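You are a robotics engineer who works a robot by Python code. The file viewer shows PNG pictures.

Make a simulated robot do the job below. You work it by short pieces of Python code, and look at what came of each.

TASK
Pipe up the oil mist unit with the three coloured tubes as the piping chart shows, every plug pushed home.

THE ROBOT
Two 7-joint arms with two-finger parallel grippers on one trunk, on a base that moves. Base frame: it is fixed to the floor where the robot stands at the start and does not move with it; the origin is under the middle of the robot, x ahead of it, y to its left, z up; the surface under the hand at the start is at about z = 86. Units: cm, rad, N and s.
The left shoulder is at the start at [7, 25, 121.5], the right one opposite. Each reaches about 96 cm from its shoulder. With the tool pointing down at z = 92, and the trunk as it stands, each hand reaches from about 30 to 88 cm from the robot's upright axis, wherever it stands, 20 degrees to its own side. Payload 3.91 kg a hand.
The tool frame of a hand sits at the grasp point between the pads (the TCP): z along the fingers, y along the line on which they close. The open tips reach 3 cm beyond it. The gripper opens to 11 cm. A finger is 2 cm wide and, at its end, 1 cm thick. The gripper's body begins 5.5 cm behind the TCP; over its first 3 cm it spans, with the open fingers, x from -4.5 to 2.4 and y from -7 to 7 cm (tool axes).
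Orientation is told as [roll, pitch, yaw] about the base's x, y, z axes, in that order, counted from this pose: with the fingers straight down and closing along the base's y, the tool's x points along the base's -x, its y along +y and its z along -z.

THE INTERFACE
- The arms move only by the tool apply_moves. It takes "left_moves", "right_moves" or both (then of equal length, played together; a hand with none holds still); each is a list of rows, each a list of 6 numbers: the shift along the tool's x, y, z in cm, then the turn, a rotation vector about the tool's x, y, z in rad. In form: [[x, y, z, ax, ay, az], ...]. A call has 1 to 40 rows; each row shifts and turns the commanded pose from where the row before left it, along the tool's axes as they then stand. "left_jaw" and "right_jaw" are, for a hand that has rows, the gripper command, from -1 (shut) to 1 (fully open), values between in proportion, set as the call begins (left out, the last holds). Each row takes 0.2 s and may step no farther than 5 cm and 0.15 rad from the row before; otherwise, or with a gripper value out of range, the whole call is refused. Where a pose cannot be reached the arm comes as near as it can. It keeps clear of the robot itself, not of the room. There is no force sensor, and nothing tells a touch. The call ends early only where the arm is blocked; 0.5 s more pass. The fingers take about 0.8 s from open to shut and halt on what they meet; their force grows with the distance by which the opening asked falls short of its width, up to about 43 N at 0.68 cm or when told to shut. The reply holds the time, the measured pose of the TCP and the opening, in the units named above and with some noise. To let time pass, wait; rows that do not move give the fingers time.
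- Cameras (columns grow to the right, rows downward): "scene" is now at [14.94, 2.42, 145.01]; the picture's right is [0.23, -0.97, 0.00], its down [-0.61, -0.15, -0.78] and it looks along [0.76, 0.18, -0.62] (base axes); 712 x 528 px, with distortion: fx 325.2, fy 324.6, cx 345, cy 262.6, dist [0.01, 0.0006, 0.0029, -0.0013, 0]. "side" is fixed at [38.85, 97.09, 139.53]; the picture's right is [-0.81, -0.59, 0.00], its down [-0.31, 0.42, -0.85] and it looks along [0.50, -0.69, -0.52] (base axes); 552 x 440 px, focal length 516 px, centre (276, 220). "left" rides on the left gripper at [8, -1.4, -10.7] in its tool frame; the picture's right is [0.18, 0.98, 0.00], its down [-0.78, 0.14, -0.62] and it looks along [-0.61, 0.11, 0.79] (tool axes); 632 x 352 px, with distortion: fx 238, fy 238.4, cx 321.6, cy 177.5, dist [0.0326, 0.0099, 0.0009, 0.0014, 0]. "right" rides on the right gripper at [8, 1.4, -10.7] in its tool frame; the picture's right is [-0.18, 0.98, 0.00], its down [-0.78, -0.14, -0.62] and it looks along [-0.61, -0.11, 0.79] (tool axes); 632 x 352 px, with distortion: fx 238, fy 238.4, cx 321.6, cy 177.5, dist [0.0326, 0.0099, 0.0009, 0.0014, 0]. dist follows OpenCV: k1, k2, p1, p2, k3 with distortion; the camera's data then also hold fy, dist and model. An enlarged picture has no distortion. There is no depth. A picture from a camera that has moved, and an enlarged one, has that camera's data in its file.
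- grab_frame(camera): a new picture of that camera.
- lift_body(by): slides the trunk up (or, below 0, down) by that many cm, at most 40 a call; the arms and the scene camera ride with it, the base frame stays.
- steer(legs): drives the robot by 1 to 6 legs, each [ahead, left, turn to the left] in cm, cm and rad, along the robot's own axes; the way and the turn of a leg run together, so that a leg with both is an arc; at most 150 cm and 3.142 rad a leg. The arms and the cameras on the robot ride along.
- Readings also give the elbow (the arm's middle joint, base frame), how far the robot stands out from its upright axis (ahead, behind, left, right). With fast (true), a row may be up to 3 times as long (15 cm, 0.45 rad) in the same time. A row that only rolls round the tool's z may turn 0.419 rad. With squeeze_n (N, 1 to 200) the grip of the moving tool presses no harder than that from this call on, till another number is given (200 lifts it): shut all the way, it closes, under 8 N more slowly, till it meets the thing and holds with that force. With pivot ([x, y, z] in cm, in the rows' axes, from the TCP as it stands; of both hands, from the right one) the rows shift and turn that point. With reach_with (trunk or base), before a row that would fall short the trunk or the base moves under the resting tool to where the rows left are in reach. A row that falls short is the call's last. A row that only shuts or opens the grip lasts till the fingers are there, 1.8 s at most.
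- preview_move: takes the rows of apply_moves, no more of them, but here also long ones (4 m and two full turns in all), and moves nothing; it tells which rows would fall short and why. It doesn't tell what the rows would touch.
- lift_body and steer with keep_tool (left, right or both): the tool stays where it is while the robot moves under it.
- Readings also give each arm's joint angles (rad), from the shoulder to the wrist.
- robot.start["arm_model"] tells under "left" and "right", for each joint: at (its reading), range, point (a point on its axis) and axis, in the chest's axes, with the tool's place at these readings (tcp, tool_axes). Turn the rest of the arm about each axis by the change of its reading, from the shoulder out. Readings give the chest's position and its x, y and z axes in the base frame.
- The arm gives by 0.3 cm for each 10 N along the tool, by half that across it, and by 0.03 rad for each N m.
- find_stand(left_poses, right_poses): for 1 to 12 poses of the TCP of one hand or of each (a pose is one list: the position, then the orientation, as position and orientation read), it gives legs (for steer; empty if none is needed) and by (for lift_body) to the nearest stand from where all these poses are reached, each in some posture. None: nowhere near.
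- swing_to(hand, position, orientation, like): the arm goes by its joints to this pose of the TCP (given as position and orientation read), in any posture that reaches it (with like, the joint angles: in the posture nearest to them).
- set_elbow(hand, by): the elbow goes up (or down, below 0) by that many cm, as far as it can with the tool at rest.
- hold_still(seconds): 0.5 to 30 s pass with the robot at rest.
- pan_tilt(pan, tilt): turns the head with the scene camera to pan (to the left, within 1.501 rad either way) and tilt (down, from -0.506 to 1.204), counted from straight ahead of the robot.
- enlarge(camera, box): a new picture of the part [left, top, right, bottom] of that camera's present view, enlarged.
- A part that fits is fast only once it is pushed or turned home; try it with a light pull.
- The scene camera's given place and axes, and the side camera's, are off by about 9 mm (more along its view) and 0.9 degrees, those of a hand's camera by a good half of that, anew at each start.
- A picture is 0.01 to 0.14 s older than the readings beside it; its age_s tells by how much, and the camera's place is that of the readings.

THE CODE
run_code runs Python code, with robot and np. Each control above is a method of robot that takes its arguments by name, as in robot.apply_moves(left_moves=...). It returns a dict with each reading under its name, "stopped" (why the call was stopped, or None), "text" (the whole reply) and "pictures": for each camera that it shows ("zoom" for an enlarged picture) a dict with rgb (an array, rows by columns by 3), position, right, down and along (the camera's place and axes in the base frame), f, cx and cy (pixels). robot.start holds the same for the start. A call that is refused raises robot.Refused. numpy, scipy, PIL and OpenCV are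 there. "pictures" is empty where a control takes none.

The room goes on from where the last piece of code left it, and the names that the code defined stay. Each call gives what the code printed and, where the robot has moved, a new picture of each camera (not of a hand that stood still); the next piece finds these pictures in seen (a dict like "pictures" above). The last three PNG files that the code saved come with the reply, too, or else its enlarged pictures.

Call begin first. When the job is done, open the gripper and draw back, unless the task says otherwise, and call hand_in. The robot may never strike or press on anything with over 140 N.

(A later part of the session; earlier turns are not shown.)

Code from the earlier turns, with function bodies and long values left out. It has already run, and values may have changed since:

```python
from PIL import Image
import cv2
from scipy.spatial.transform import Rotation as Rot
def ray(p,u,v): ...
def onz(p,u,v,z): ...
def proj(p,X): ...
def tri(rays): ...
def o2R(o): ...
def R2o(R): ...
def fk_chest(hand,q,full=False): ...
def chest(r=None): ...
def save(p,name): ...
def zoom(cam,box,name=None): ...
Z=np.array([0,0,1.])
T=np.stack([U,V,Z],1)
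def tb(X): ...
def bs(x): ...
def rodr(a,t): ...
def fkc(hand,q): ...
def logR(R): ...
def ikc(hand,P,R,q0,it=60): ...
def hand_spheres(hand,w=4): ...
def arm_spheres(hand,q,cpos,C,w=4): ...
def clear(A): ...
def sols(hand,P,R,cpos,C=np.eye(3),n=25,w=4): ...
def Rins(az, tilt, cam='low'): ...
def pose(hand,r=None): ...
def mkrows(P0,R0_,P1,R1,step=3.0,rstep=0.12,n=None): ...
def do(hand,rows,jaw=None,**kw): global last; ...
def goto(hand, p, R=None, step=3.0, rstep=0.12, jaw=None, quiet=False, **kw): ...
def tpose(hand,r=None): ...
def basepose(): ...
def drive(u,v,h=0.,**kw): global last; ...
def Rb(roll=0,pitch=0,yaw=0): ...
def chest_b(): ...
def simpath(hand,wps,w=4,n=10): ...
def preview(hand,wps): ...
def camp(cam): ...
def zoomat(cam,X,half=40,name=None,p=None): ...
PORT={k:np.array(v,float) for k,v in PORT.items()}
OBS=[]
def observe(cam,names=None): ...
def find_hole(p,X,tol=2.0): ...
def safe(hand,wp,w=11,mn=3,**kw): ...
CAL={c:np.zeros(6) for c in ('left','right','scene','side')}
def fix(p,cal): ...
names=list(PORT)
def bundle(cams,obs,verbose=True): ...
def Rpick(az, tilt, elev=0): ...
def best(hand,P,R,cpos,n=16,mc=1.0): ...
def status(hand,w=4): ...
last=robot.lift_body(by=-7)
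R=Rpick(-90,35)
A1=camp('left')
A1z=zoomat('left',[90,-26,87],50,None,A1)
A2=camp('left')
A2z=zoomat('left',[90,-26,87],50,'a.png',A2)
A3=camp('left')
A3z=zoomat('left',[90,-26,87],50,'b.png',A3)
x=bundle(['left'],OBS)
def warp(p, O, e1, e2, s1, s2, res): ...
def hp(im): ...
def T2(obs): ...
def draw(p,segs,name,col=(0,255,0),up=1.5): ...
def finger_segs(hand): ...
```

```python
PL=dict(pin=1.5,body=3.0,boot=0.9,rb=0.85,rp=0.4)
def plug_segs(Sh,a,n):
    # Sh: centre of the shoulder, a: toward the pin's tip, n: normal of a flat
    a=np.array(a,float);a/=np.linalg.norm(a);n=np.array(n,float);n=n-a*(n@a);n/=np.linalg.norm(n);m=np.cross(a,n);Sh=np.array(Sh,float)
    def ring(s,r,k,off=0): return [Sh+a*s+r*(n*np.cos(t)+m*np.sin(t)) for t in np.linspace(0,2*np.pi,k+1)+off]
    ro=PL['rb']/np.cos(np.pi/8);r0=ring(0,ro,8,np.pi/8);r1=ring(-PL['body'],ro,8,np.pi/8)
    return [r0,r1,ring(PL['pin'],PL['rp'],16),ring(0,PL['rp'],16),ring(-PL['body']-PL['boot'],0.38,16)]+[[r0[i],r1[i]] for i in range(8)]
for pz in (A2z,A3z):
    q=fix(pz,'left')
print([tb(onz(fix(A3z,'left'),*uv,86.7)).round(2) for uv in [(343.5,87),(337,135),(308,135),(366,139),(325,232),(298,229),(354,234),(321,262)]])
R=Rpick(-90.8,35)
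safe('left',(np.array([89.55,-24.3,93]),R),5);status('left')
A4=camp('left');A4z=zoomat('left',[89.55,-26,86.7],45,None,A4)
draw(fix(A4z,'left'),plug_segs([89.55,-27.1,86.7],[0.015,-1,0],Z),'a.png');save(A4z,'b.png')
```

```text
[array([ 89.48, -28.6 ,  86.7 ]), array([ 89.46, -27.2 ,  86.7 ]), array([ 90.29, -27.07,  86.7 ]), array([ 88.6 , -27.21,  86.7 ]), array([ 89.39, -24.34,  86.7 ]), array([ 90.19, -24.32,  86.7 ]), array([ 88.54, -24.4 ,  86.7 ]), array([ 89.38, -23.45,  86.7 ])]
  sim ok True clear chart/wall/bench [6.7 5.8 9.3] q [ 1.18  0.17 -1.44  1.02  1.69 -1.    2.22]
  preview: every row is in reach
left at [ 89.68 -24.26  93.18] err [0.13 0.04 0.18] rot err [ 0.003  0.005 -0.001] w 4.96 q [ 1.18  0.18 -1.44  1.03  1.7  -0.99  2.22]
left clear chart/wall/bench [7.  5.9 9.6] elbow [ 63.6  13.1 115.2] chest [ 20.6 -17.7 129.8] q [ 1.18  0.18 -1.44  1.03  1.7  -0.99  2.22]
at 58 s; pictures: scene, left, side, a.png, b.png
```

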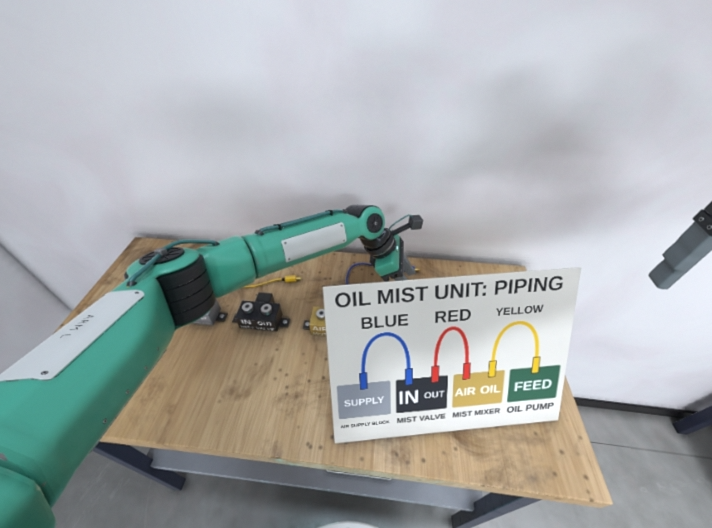

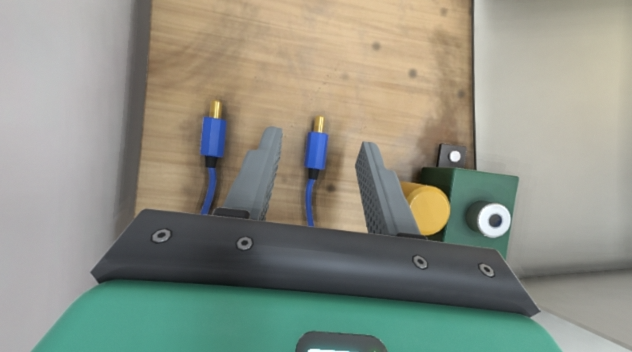

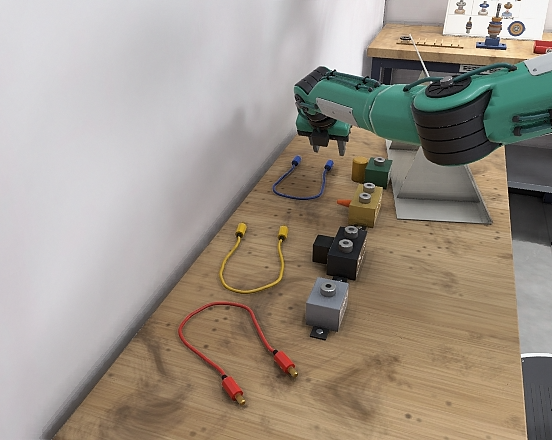

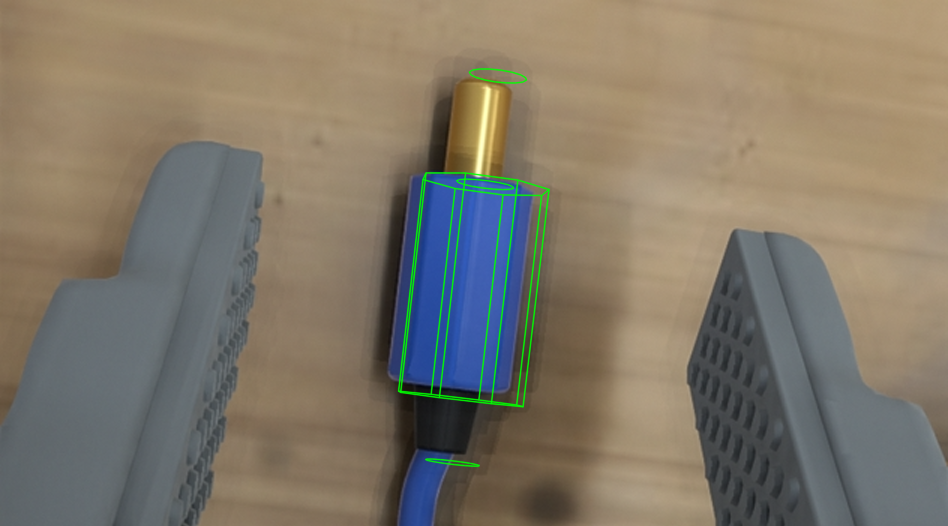

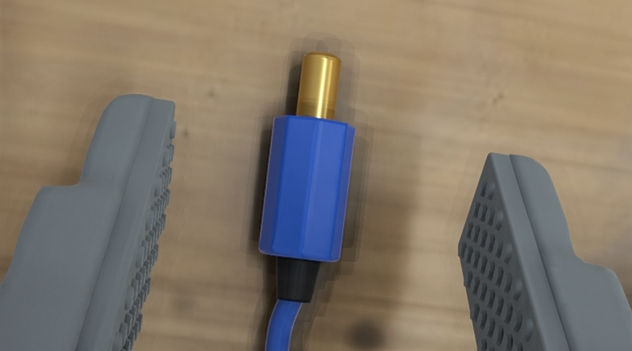

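```python
PL=dict(pin=1.4,body=2.8,boot=0.85,rb=0.85,rp=0.4)
def table_plug(pz,cam,tip,rear,z=86.7):
    q=fix(pz,cam);t=tb(onz(q,*tip,z));r=tb(onz(q,*rear,z));a=(t-r)/np.linalg.norm(t-r)
    Sh=(t+r)/2+a*((PL['pin']+PL['body']+PL['boot'])/2-PL['pin'])
    print('length',np.linalg.norm(t-r).round(2),'shoulder',Sh.round(2),'az',np.degrees(np.arctan2(a[1],a[0])).round(1))
    return Sh,a
def grasp_pose(Sh,a,tilt,back=1.15,dz=-0.05):
    R=Rpick(np.degrees(np.arctan2(a[1],a[0])),tilt)
    return Sh-a*back+Z*dz-R[:,2]*2.9,R
def rel(hand,d,rv=None,n=None,jaw=None,pivot=None,**kw):
    # shift d, turn rv, both in bench axes
    P,R=tpose(hand);d=np.array(d,float);R1=R;P1=P+d
    if rv is not None:
        Q=Rot.from_rotvec(rv).as_matrix();R1=Q@R
        if pivot is not None: P1=np.array(pivot)+Q@(P-pivot)+d
    return do(hand,mkrows(P,R,P1,R1,1.0,0.08,n),jaw,**kw)
def fkb(hand):
    c,C=chest_b();p_,R_,_,_=fkc(hand,last[hand+'_joint angles']);return c+C@p_
Sh,a=table_plug(A4z,'left',(321.5,53),(293.5,300))
G,RG=grasp_pose(Sh,a,35);print(G)
goto('left',G+Z*1.0,RG,step=1.5,jaw=-0.25)
for k in range(4):
    rel('left',[0,0,-0.2]);print(k,tpose('left')[0].round(2),fkb('left').round(2),chest_b()[0].round(2))
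A5=camp('left');A5z=zoomat('left',Sh-a,45,'a.png',A5)
zoomat('side',Sh,37,'b.png')
```

```text
length 5.17 shoulder [ 89.74 -27.05  86.7 ] az -88.9
[ 89.691 -24.24   89.026]
left at [ 89.75 -24.07  89.9 ] err [ 0.06  0.17 -0.13] rot err [0.002 0.002 0.006] w 4.15 q [ 1.14  0.16 -1.44  0.98  1.68 -0.96  2.2 ]
0 [ 89.79 -24.24  89.58] [ 89.46 -24.34  89.93] [ 20.59 -17.68 129.76]
1 [ 89.76 -24.14  89.54] [ 89.41 -24.26  89.8 ] [ 20.59 -17.67 129.76]
2 [ 89.84 -24.26  89.23] [ 89.46 -24.27  89.56] [ 20.59 -17.69 129.76]
3 [ 89.85 -24.27  89.11] [ 89.53 -24.18  89.34] [ 20.59 -17.69 129.76]
at 62 s; pictures: scene, left, side, a.png, b.png
```

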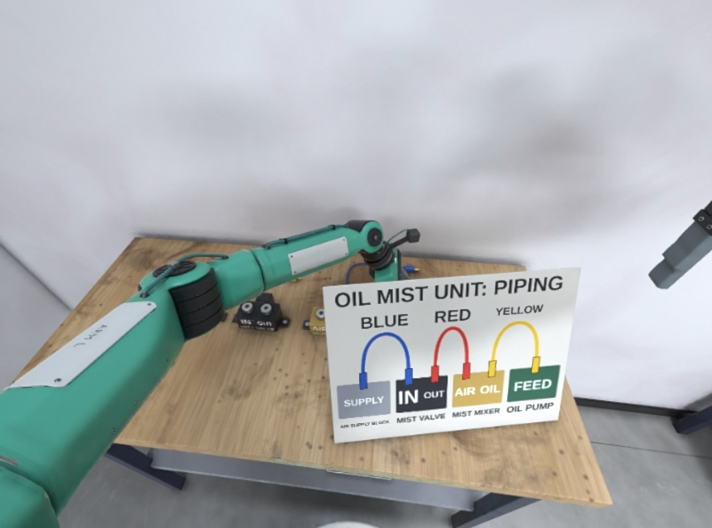

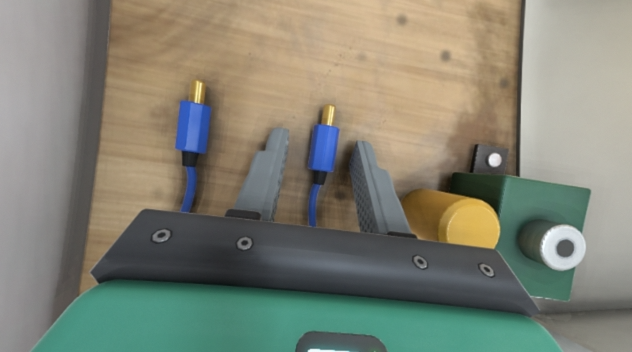

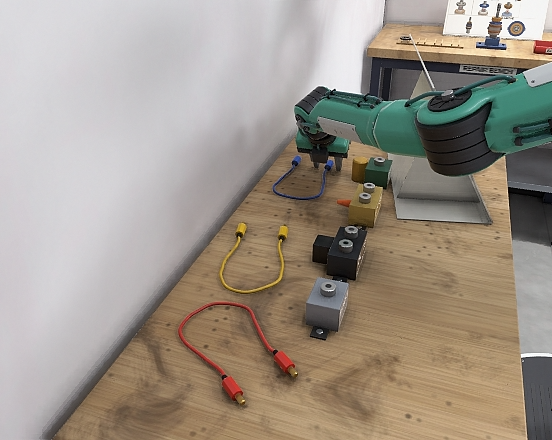

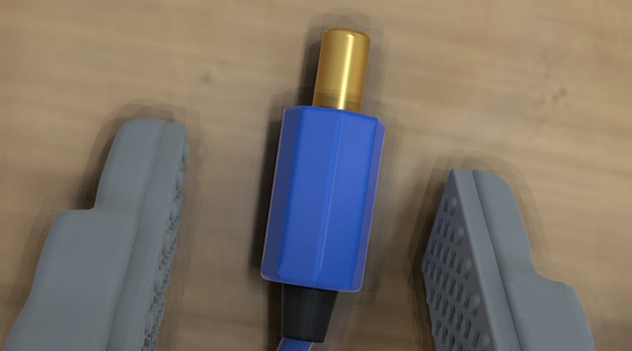

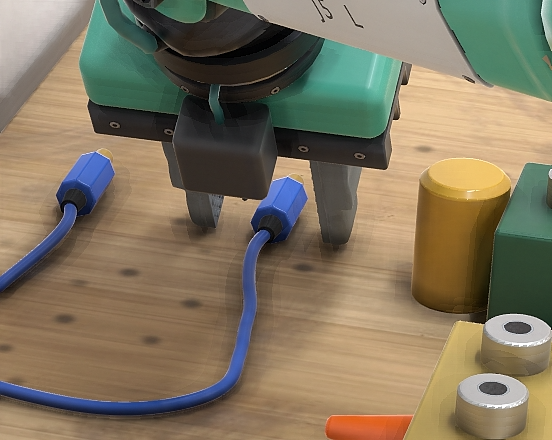

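```python
ims=[]
for pz in (A2z,A3z,A4z,A5z):
    ims.append(warp(fix(pz,'left'),[89.65,-26,86.9],[-1,0,0],[0,1,0],(-1.5,1.5),(-3,3.2),70))
for k in range(2):
    last=robot.hold_still(seconds=0.7)
    pz=zoomat('left',Sh-a,45);ims.append(warp(fix(pz,'left'),[89.65,-26,86.9],[-1,0,0],[0,1,0],(-1.5,1.5),(-3,3.2),70))
im=np.hstack(ims).astype(float);Image.fromarray(np.clip((im/255)**0.7*255,0,255).astype(np.uint8)).save('a.png')
zoomat('side',[80.5,34.4,87],37,'b.png');zoomat('side',[94,5,87],37,'c.png')
```

```text
at 64 s; pictures: scene, side, a.png, b.png, c.png
```

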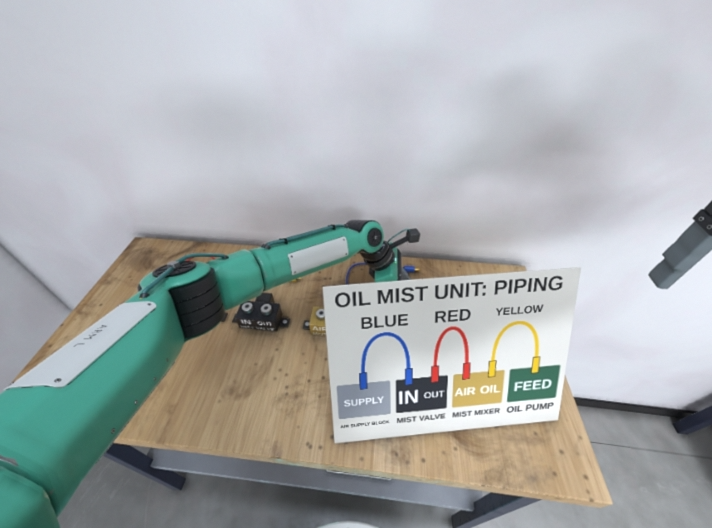

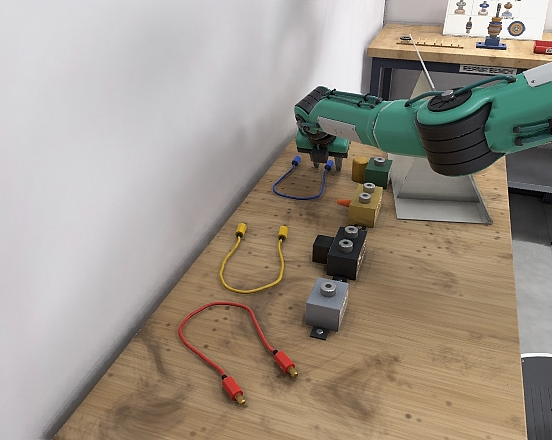

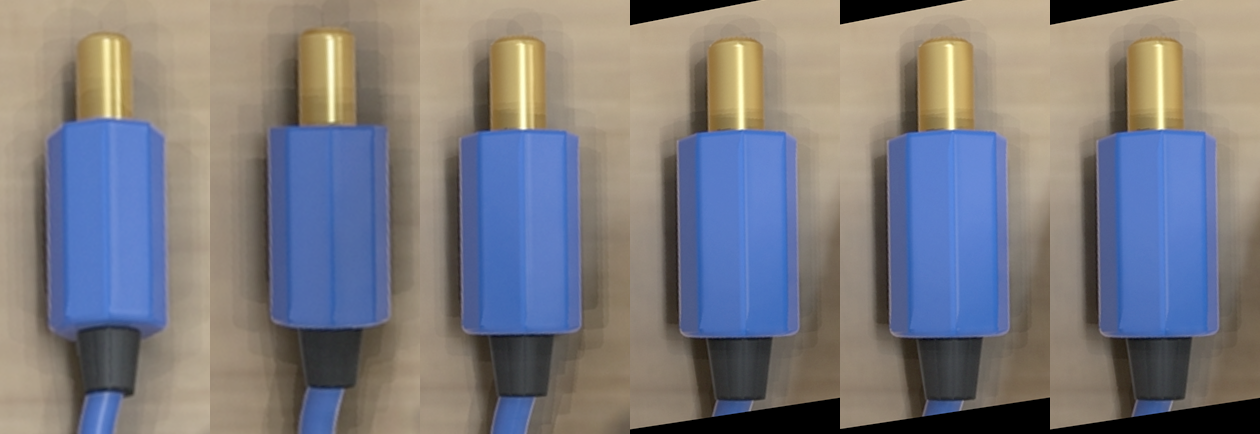

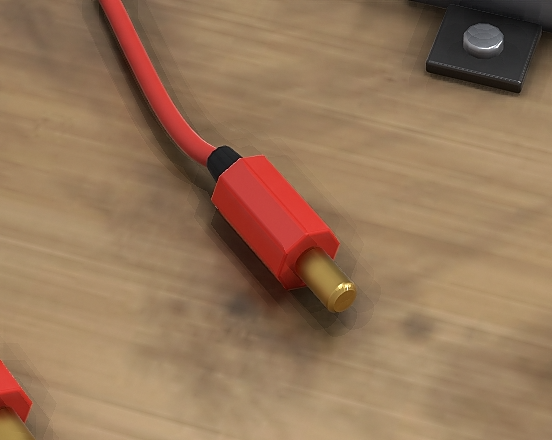

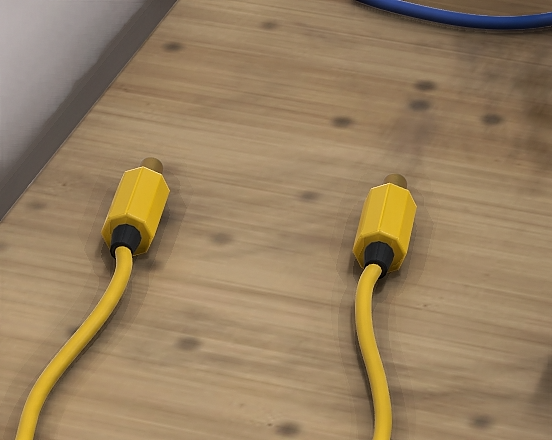

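```python
def shift(a,b,box):
    l,t,r,bm=box;ga=cv2.cvtColor(a,cv2.COLOR_RGB2GRAY).astype(np.float32);gb=cv2.cvtColor(b,cv2.COLOR_RGB2GRAY).astype(np.float32)
    m=cv2.matchTemplate(gb,ga[t:bm,l:r],cv2.TM_CCOEFF_NORMED);y,x_=np.unravel_index(m.argmax(),m.shape)
    sx=0.5*(m[y,x_-1]-m[y,x_+1])/(m[y,x_-1]-2*m[y,x_]+m[y,x_+1]);sy=0.5*(m[y-1,x_]-m[y+1,x_])/(m[y-1,x_]-2*m[y,x_]+m[y+1,x_])
    return np.round([x_+sx-l,y+sy-t,m.max()],2)
z0=zoomat('side',Sh,37)
for k in range(4):
    rel('left',[0,0,-0.15]);z1=zoomat('side',Sh,37)
    s=shift(z0['rgb'],z1['rgb'],(290,110,385,170))
    print(k,tpose('left')[0].round(2),fkb('left').round(2),s)
    if s[1]<2.0*(k+1)-1: break
save(z1,'a.png');A6z=zoomat('left',Sh-a,45,'b.png')
```

```text
0 [ 89.87 -24.26  89.08] [ 89.47 -24.28  89.3 ] [-1.09  1.33  0.96]
1 [ 89.86 -24.25  89.08] [ 89.5  -24.21  89.33] [0.   1.85 0.98]
at 65 s; pictures: scene, side, a.png, b.png
```

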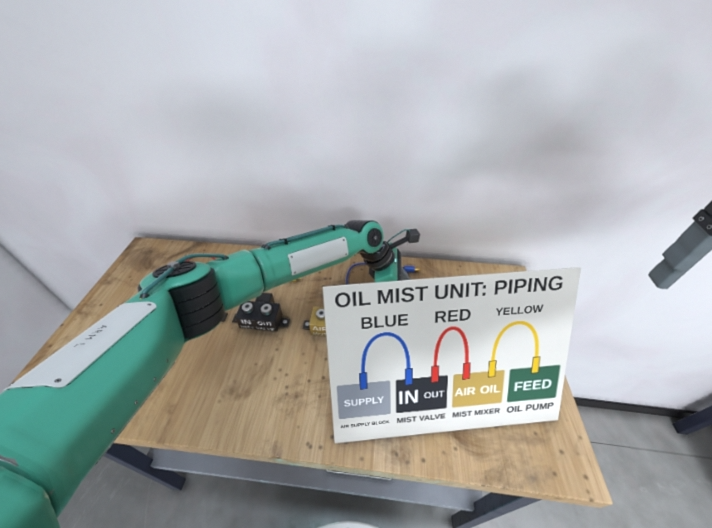

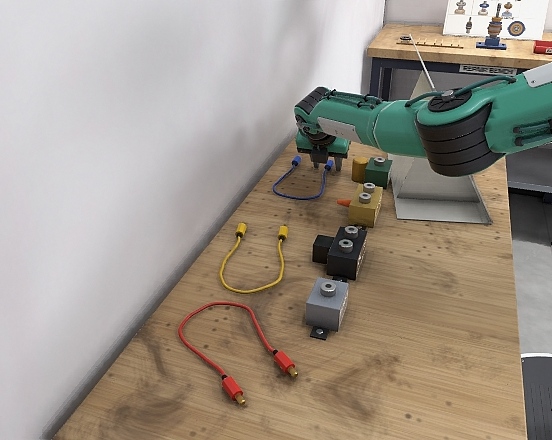

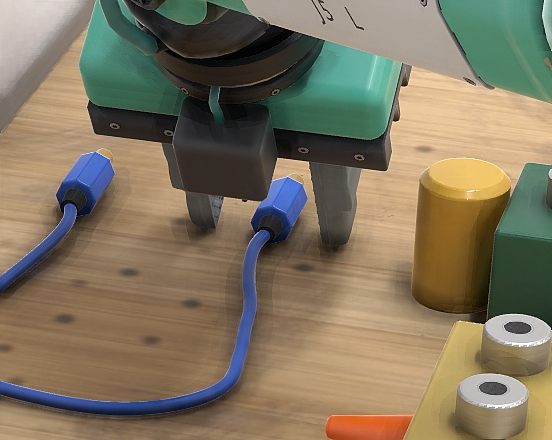

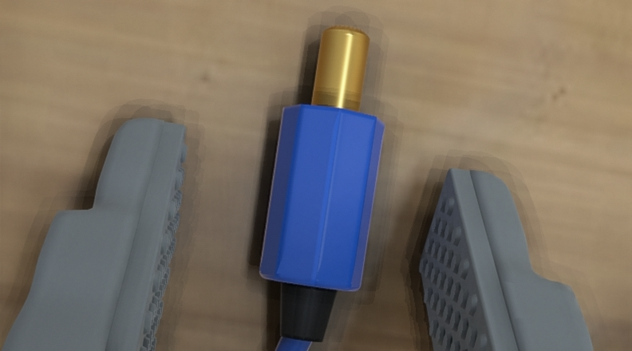

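```python
ZT=86.05
rel('left',[0,0,0.42]);print(tpose('left')[0].round(2))
zero=[[0,0,0,0,0,0]]
do('left',zero*2,jaw=-0.55);do('left',zero*4,jaw=-1);print(last['left_width'],tpose('left')[0].round(2))
B0=zoomat('left',Sh-a,45,'a.png');PB0=tpose('left')
rel('left',[0,0,3]);print(last['left_width'])
B1=zoom('left',[235,85,397,175],'b.png');zoomat('side',Sh+Z*2,37,'c.png')
```

```text
[ 89.87 -24.17  89.17]
1.51 [ 89.74 -24.21  89.11]
1.51
at 68 s; pictures: scene, left, side, a.png, b.png, c.png
```

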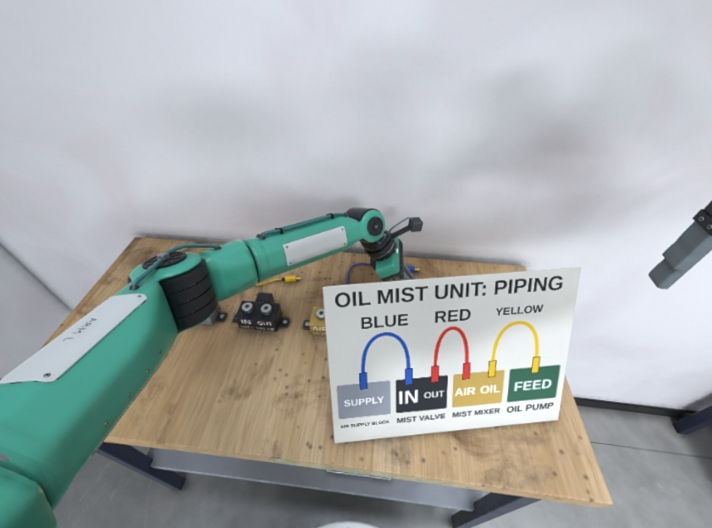

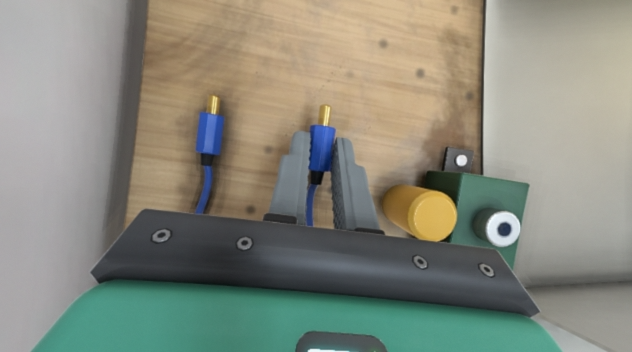

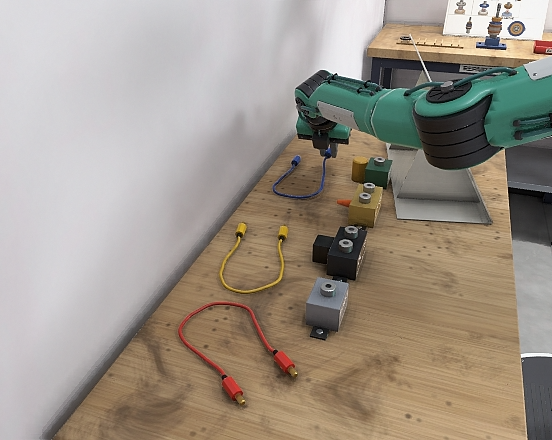

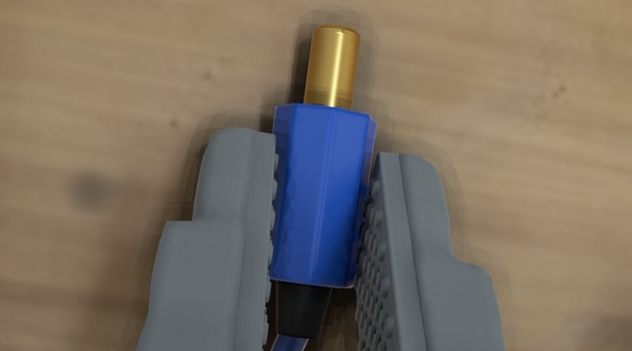

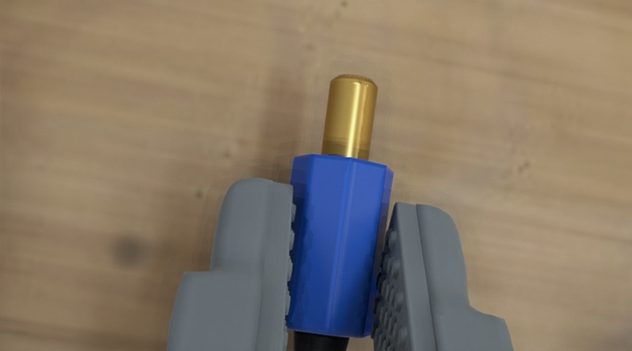

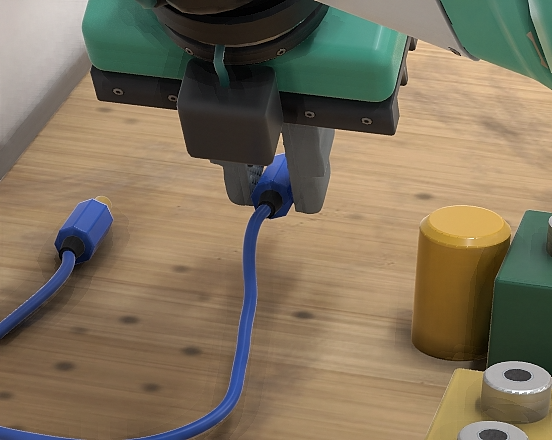

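```python
R=tpose('left')[1]
safe('left',(np.array([89,-20,104]),R),2,step=1.5);zoom('side',[230,60,430,220],'a.png')
safe('left',(np.array([88,-16,118]),R),2,step=1.5);zoom('side',[230,60,430,220],'b.png')
status('left')
```

```text
sim ok True clear chart/wall/bench [7.2 5.8 9.7] q [ 1.3   0.33 -1.39  1.25  1.71 -1.11  2.37]
  preview: every row is in reach
left at [ 89.1  -20.06 103.99] err [ 0.1  -0.06 -0.01] rot err [-0.002  0.    -0.002] w 1.51 q [ 1.32  0.33 -1.41  1.26  1.72 -1.1   2.39]
  sim ok True clear chart/wall/bench [12.   6.5 21.7] q [ 1.49  0.43 -1.33  1.36  1.83 -1.27  2.46]
  preview: every row is in reach
left at [ 87.98 -15.94 118.1 ] err [-0.02  0.06  0.1 ] rot err [-0.002  0.    -0.002] w 1.51 q [ 1.49  0.44 -1.32  1.39  1.82 -1.27  2.48]
left clear chart/wall/bench [14.1  8.1 34. ] elbow [ 63.7  23.  126.8] chest [ 20.5 -17.7 129.5] q [ 1.49  0.44 -1.32  1.39  1.82 -1.27  2.48]
at 73 s; pictures: scene, left, side, a.png, b.png
```

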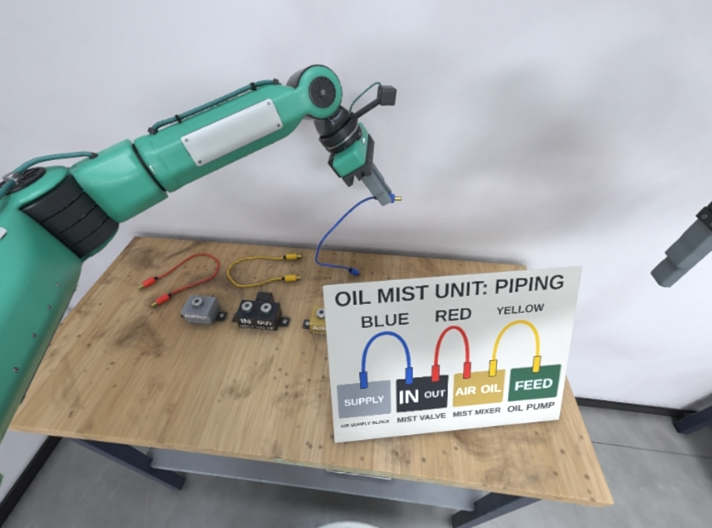

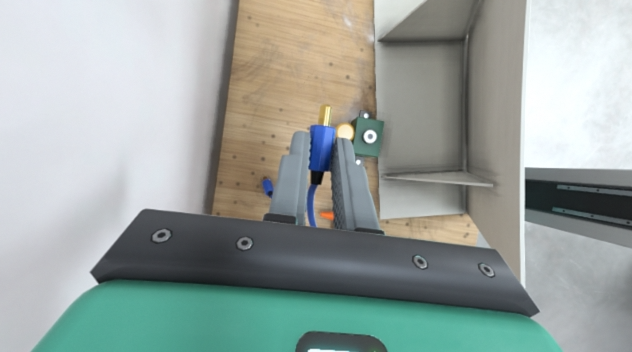

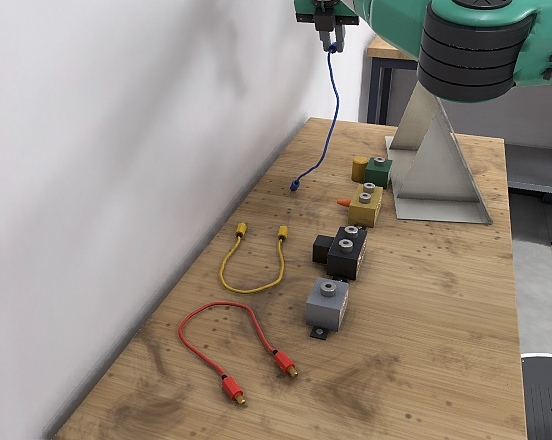

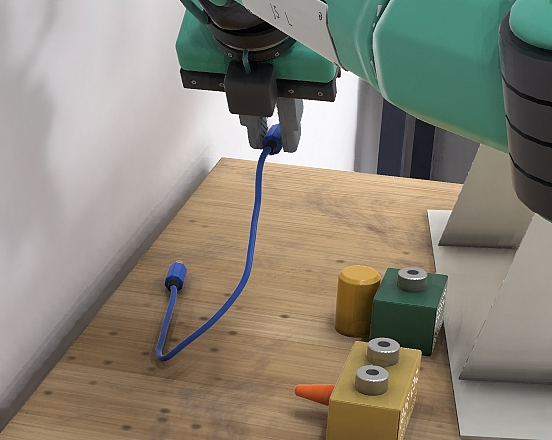

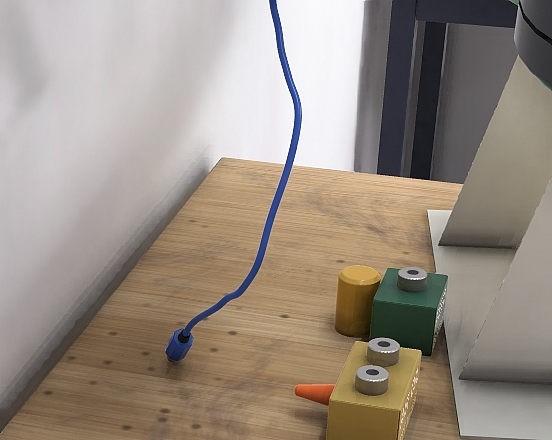

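```python
safe('left',(np.array([86,-13,131]),R),2,step=1.2)
last=robot.hold_still(seconds=2)
zoom('side',[200,0,480,224],'a.png');zoom('scene',[220,70,460,300],'b.png')
status('left')
```

```text
sim ok True clear chart/wall/bench [15.8  7.7 34.5] q [ 1.65  0.47 -1.24  1.37  1.93 -1.44  2.53]
  preview: every row is in reach
left at [ 85.94 -12.84 130.68] err [-0.06  0.16 -0.32] rot err [-0.002  0.    -0.002] w 1.51 q [ 1.66  0.48 -1.25  1.4   1.93 -1.43  2.55]
left clear chart/wall/bench [20.5  9.9 36.8] elbow [ 62.3  24.7 133.3] chest [ 20.6 -17.6 129.7] q [ 1.66  0.48 -1.25  1.4   1.93 -1.43  2.55]
at 79 s; pictures: scene, left, side, a.png, b.png
```

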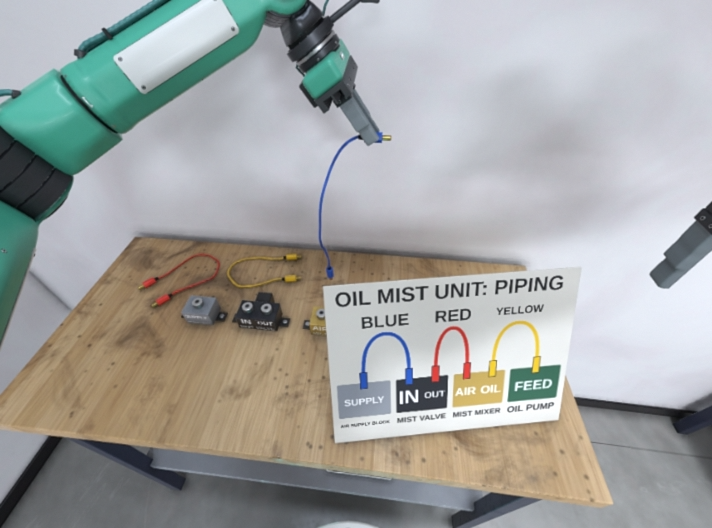

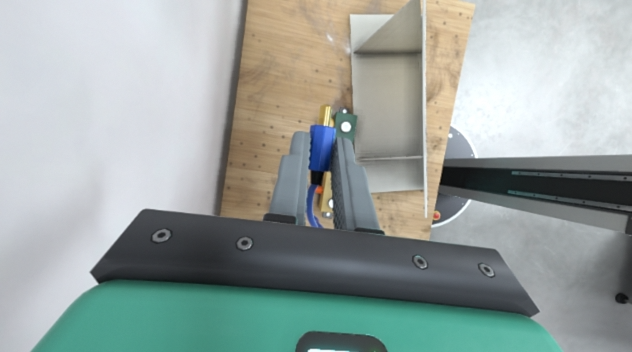

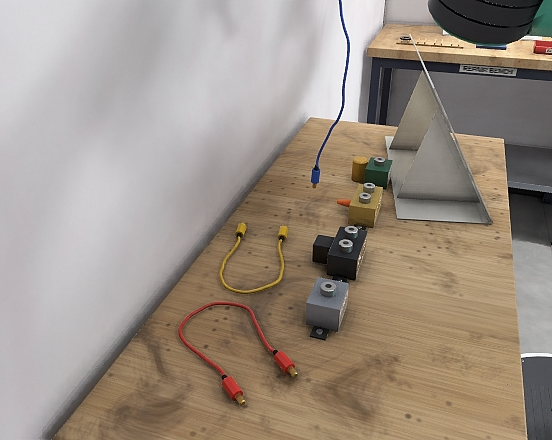

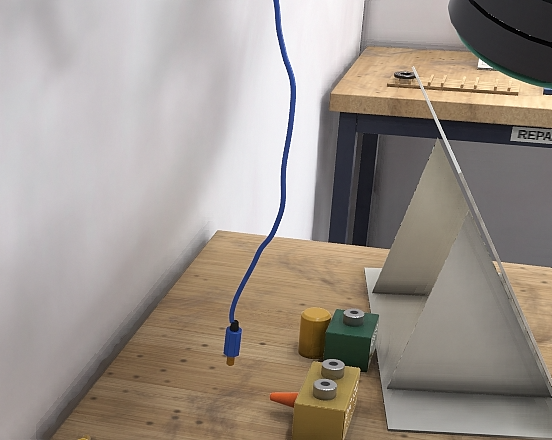

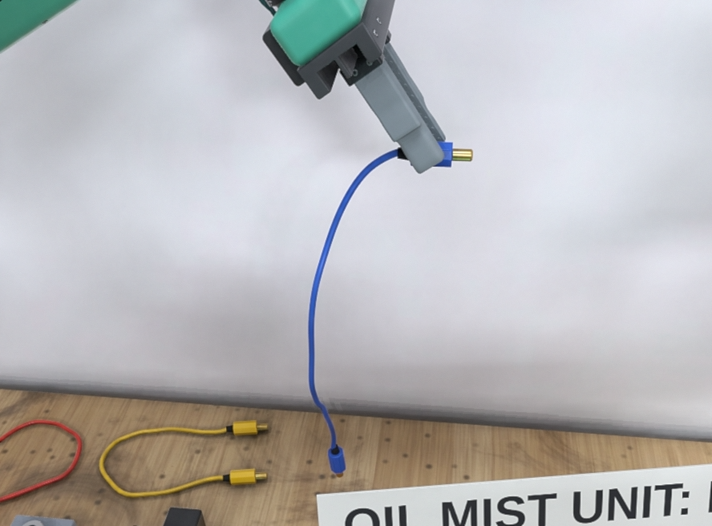

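```python
print('free tip',T2([(seen['scene'],'scene',(331,281)),(seen['side'],'side',(314,187))]))
q=fix(B0,'left')
t=tb(onz(q,336.5,27,86.87));r=tb(onz(q,299,333,86.87));print(t,r,np.linalg.norm(t-r))
aa=(t-r)/np.linalg.norm(t-r)
P,R=PB0
print('tool frame tip',R.T@(t-P),'rear',R.T@(r-P),'axis',R.T@aa)
PL=dict(pin=1.4,body=2.8,boot=0.8,rb=0.8,rp=0.39)
def plug_segs(Sh,a,n):
    a=np.array(a,float);a/=np.linalg.norm(a);n=np.array(n,float);n=n-a*(n@a);n/=np.linalg.norm(n);m=np.cross(a,n);Sh=np.array(Sh,float)
    def ring(s,r,k,off=0): return [Sh+a*s+r*(n*np.cos(t)+m*np.sin(t)) for t in np.linspace(0,2*np.pi,k+1)+off]
    ro=0.85;r0=ring(0,ro,8);r1=ring(-PL['body'],ro,8)
    return [r0,r1,ring(PL['pin'],PL['rp'],16),ring(0,PL['rp'],16),ring(-PL['body']-PL['boot'],0.38,16)]+[[r0[i],r1[i]] for i in range(0,8,2)]
IH=dict(Sh=R.T@(t-aa*PL['pin']-P),a=R.T@aa)
def held(hand='left'):
    P,R=tpose(hand);return P+R@IH['Sh'],R@IH['a'],np.cross(R[:,1],R@IH['a'])
pz=zoom('left',[265,95,391,190])
draw(fix(pz,'left'),plug_segs(*held()),'a.png');save(pz,'c.png')
ps=zoomat('scene',held()[0],44)
draw(fix(ps,'scene'),plug_segs(*held())+finger_segs('left'),'b.png')
```

```text
free tip (array([87.57, -7.65, 90.84]), [0.84, 0.84])
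[ 89.838 -28.506  86.87 ] [ 89.646 -23.383  86.87 ] 5.126640949567577
tool frame tip [ 2.231 -0.063  4.297] rear [-1.967  0.075  1.357] axis [ 0.819 -0.027  0.573]
at 80 s; pictures: a.png, c.png, b.png
```

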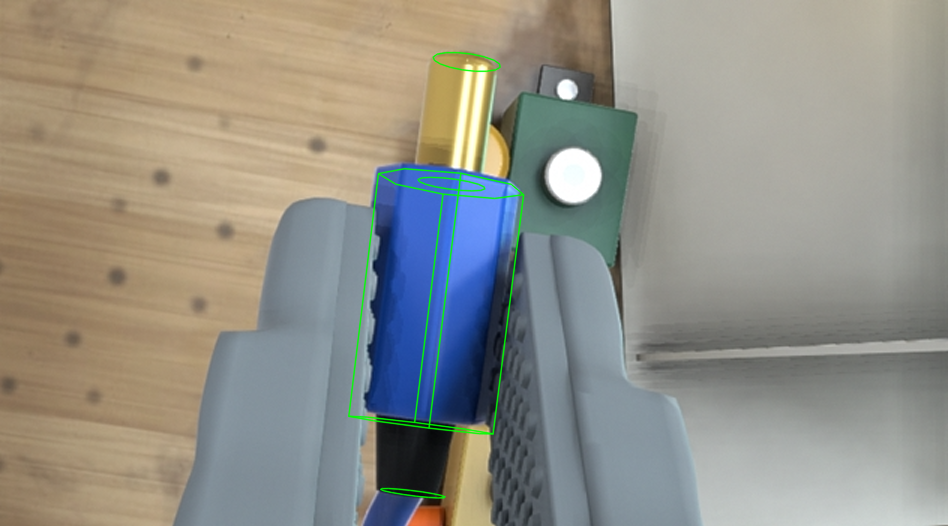

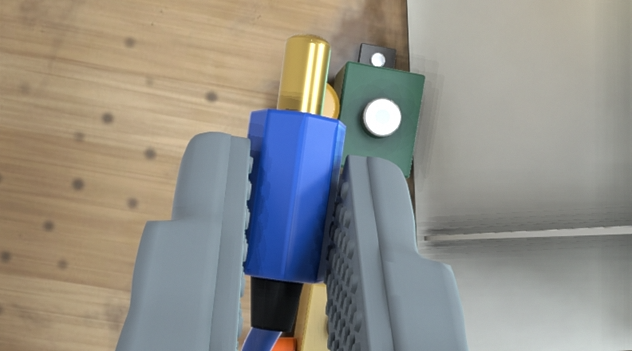

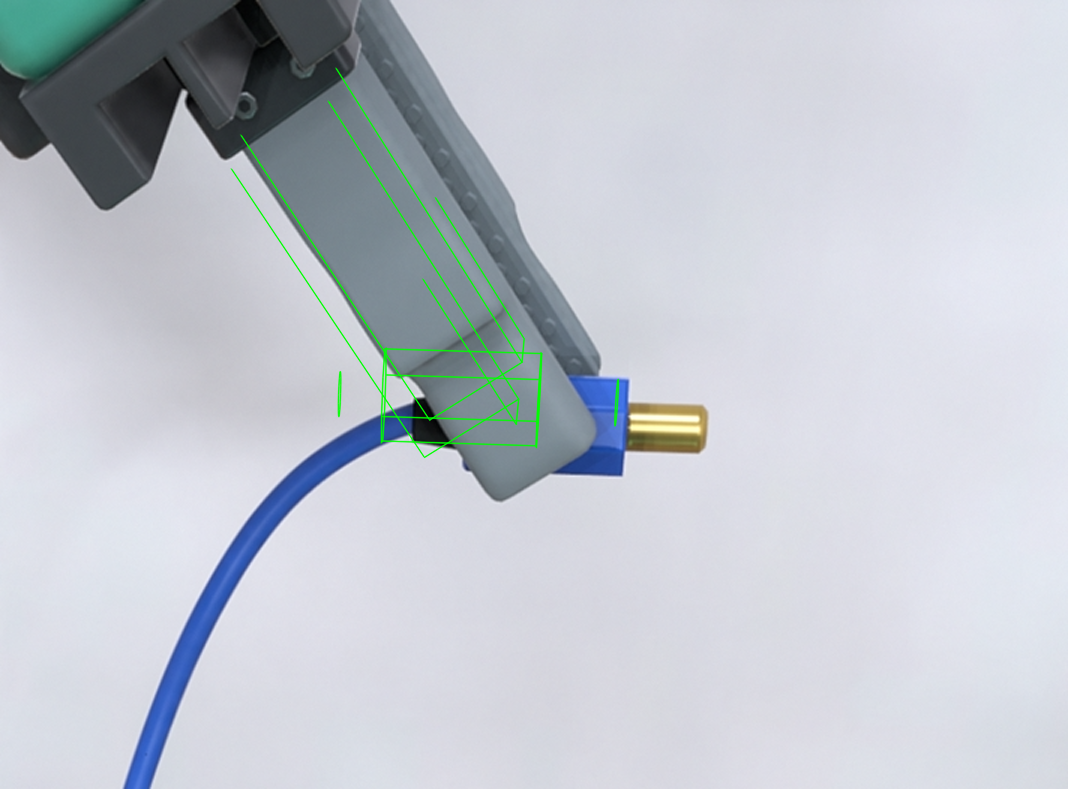

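```python
IH=dict(Sh=np.array([1.10,-0.06,3.51]),a=np.array([0.819,-0.035,0.573]));IH['a']/=np.linalg.norm(IH['a'])
last=robot.lift_body(by=7)
safe('left',(np.array([84,6,138]),Rpick(-120,35)),2,step=1.5)
safe('left',(np.array([64,18,138]),Rpick(-150,35,-20)),2,step=1.5)
status('left')
simpath('left',[(np.array([64,18,134]),Rins(180,55)),(np.array([60,20,126]),Rins(115,55)),(np.array([76,25,98]),Rins(115,55))],2)
```

```text
sim ok True clear chart/wall/bench [26.8  7.1 43.8] q [ 1.61  0.67 -1.17  1.23  2.11 -1.9   1.82]
  preview: every row is in reach
left at [ 83.79   5.93 137.95] err [-0.21 -0.07 -0.05] rot err [ 0.004 -0.001 -0.005] w 1.5 q [ 1.61  0.68 -1.17  1.26  2.12 -1.89  1.85]
  sim ok True clear chart/wall/bench [29.9  9.2 43.6] q [ 1.86  1.17 -1.39  1.91  2.13 -2.01  1.43]
  preview: every row is in reach
left at [ 64.17  18.25 137.97] err [ 0.17  0.25 -0.03] rot err [-0.004 -0.     0.005] w 1.5 q [ 1.87  1.18 -1.38  1.92  2.13 -2.01  1.44]
left clear chart/wall/bench [33.6 28.6 43.6] elbow [ 43.1  43.7 141.7] chest [ 20.4 -17.3 136.5] q [ 1.87  1.18 -1.38  1.92  2.13 -2.01  1.44]
  sim ok False clear chart/wall/bench [32.1 30.1 43.6] q [ 0.92  1.55 -0.53  2.46  1.16 -1.25  0.96]
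  sim ok False clear chart/wall/bench [29.9 33.9 36.9] q [-0.13  2.49 -0.61  2.23  0.67  0.83  0.73]
  sim ok False clear chart/wall/bench [28.2 21.1 14.5] q [-1.13  1.71  0.59  1.61 -0.2   0.38  1.13]
at 90 s; pictures: scene, right, left, side
```

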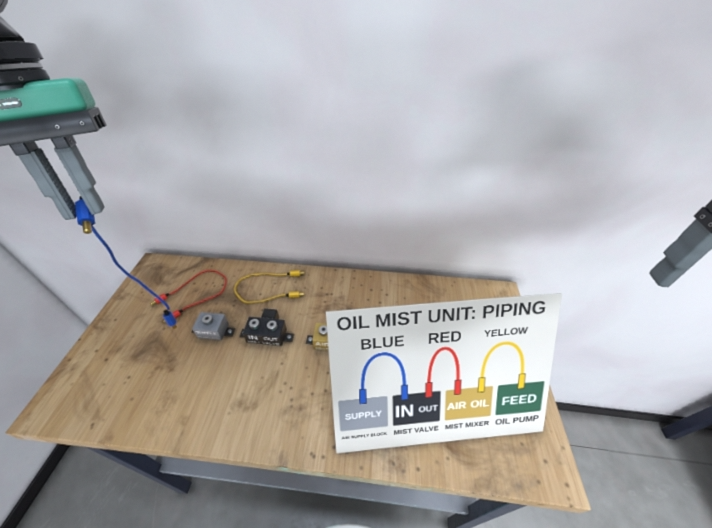

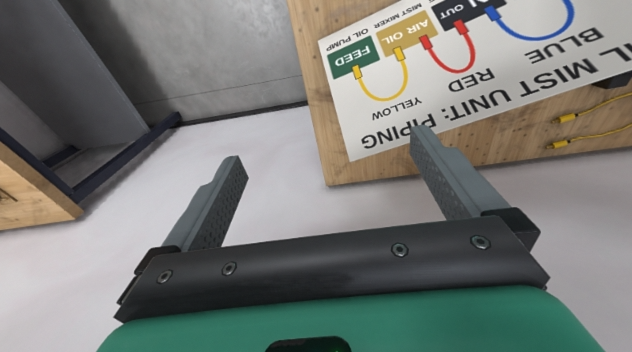

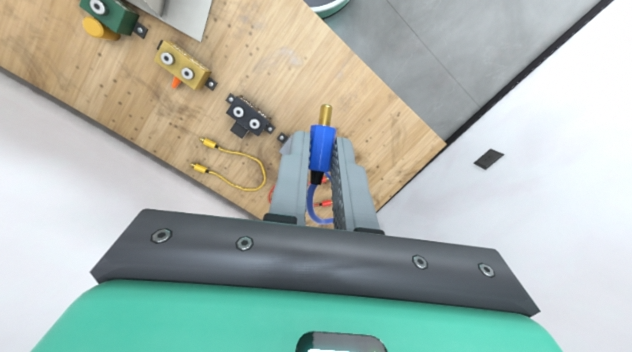

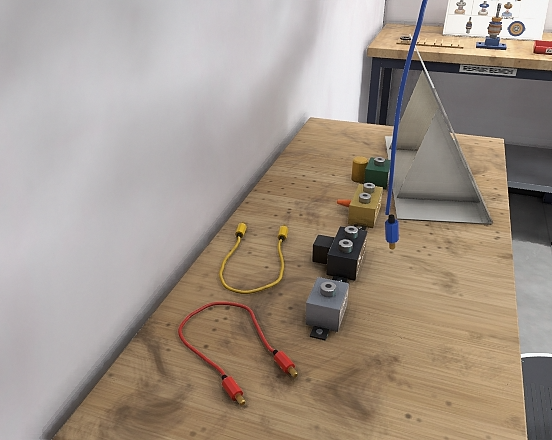

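```python
print('free tip',T2([(seen['scene'],'scene',(174,327)),(seen['side'],'side',(392,248))]))
wps=[(np.array([60,20,130]),Rpick(180,35,-35)),(np.array([57,18,128]),Rpick(120,35,-35)),(np.array([58,19,121]),Rpick(115,35,-55)),(np.array([66,22,110]),Rpick(112,35,-80)),(np.array([76.5,26,101]),Rins(110,55))]
simpath('left',wps,2);preview('left',wps[:3])
```

```text
free tip (array([ 68.91,  22.95, 100.41]), [0.6, 0.6])
  sim ok True clear chart/wall/bench [31.6 28.7 43.6] q [ 1.76  1.37 -1.39  2.23  1.83 -1.84  0.89]
  sim ok True clear chart/wall/bench [31.1 36.6 43.6] q [ 1.71  1.4  -1.37  2.35  1.83 -1.79 -0.07]
  sim ok True clear chart/wall/bench [28.9 37.7 39.6] q [ 1.56  1.63 -1.48  2.35  1.77 -1.31 -0.44]
  sim ok True clear chart/wall/bench [28.1 30.9 23.4] q [ 1.37  1.56 -1.74  1.99  2.18 -0.76 -1.19]
  sim ok True clear chart/wall/bench [29.2 20.7 11.9] q [ 1.18  1.25 -1.72  1.44  2.71 -0.85 -1.79]
  preview: every row is in reach
at 93 s; pictures: scene, side
```

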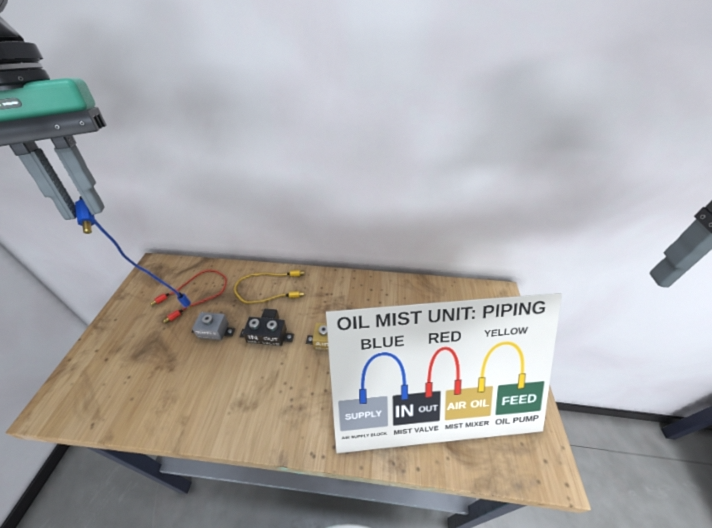

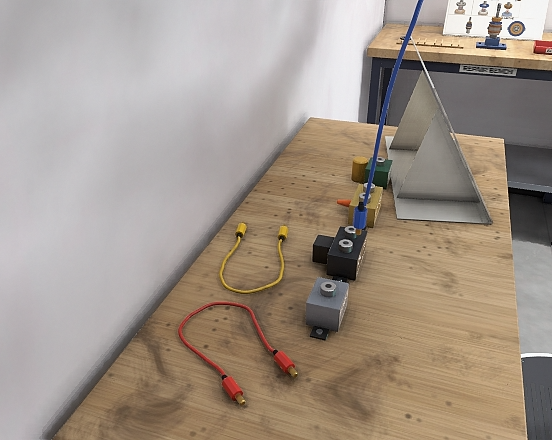

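```python
goto('left',np.array([60,20,132]),Rpick(180,35,-35),step=0.8,rstep=0.05)
goto('left',np.array([57,17,130]),Rpick(120,35,-35),step=0.8,rstep=0.05)
last=robot.hold_still(seconds=10)
```

```text
left at [ 59.96  19.99 132.04] err [-0.04 -0.01  0.04] rot err [0.004 0.004 0.001] w 1.5 q [ 1.78  1.37 -1.35  2.22  1.87 -1.87  0.9 ]
left at [ 56.97  16.88 129.78] err [-0.03 -0.12 -0.22] rot err [-0.001  0.001 -0.001] w 1.5 q [ 1.69  1.36 -1.28  2.35  1.88 -1.84 -0.02]
at 114 s; pictures: scene, left, side
```

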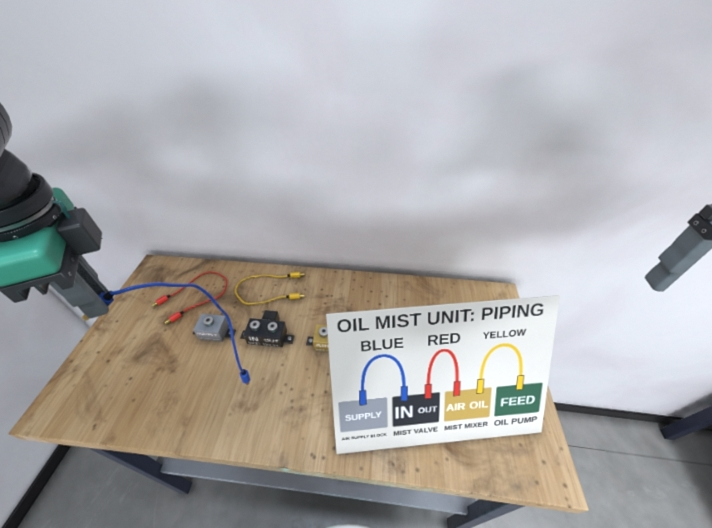

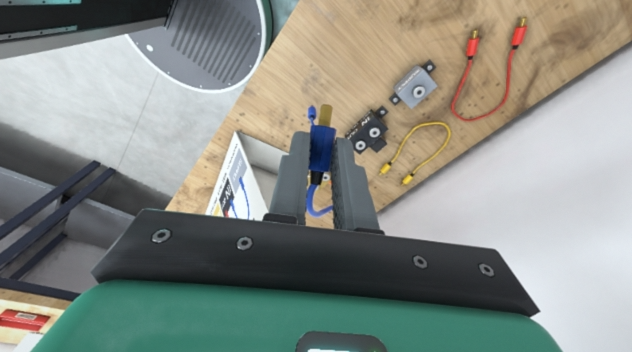

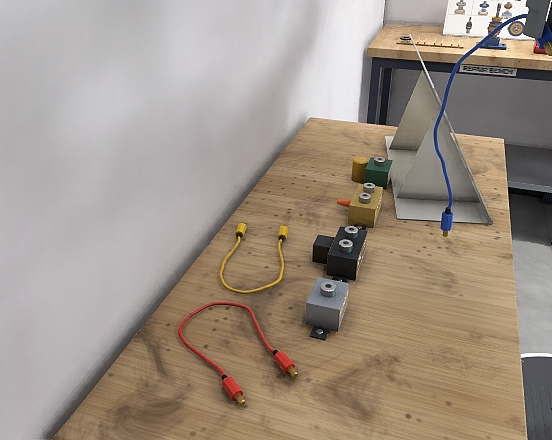

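```python
print('free tip',T2([(seen['scene'],'scene',(248,384)),(seen['side'],'side',(445,236)),(seen['left'],'left',(311,106))]))
goto('left',np.array([56.5,17,122.5]),Rpick(120,35,-35),step=0.8,rstep=0.05)
zoom('side',[330,100,552,280],'a.png')
goto('left',np.array([62,21,116]),Rpick(115,35,-45),step=0.8,rstep=0.05)
zoom('side',[330,100,552,280],'b.png')
```

```text
free tip (array([62.04,  7.01, 93.37]), [0.99, 0.87, 0.86])
left at [ 56.39  17.05 122.57] err [-0.11  0.05  0.07] rot err [ 0.     0.    -0.001] w 1.5 q [ 1.54  1.42 -1.38  2.42  1.69 -1.68 -0.05]
left at [ 62.08  20.87 116.05] err [ 0.08 -0.13  0.05] rot err [-0.004 -0.001 -0.002] w 1.5 q [ 1.38  1.49 -1.45  2.24  1.58 -1.36 -0.4 ]
at 121 s; pictures: scene, left, side, a.png, b.png
```

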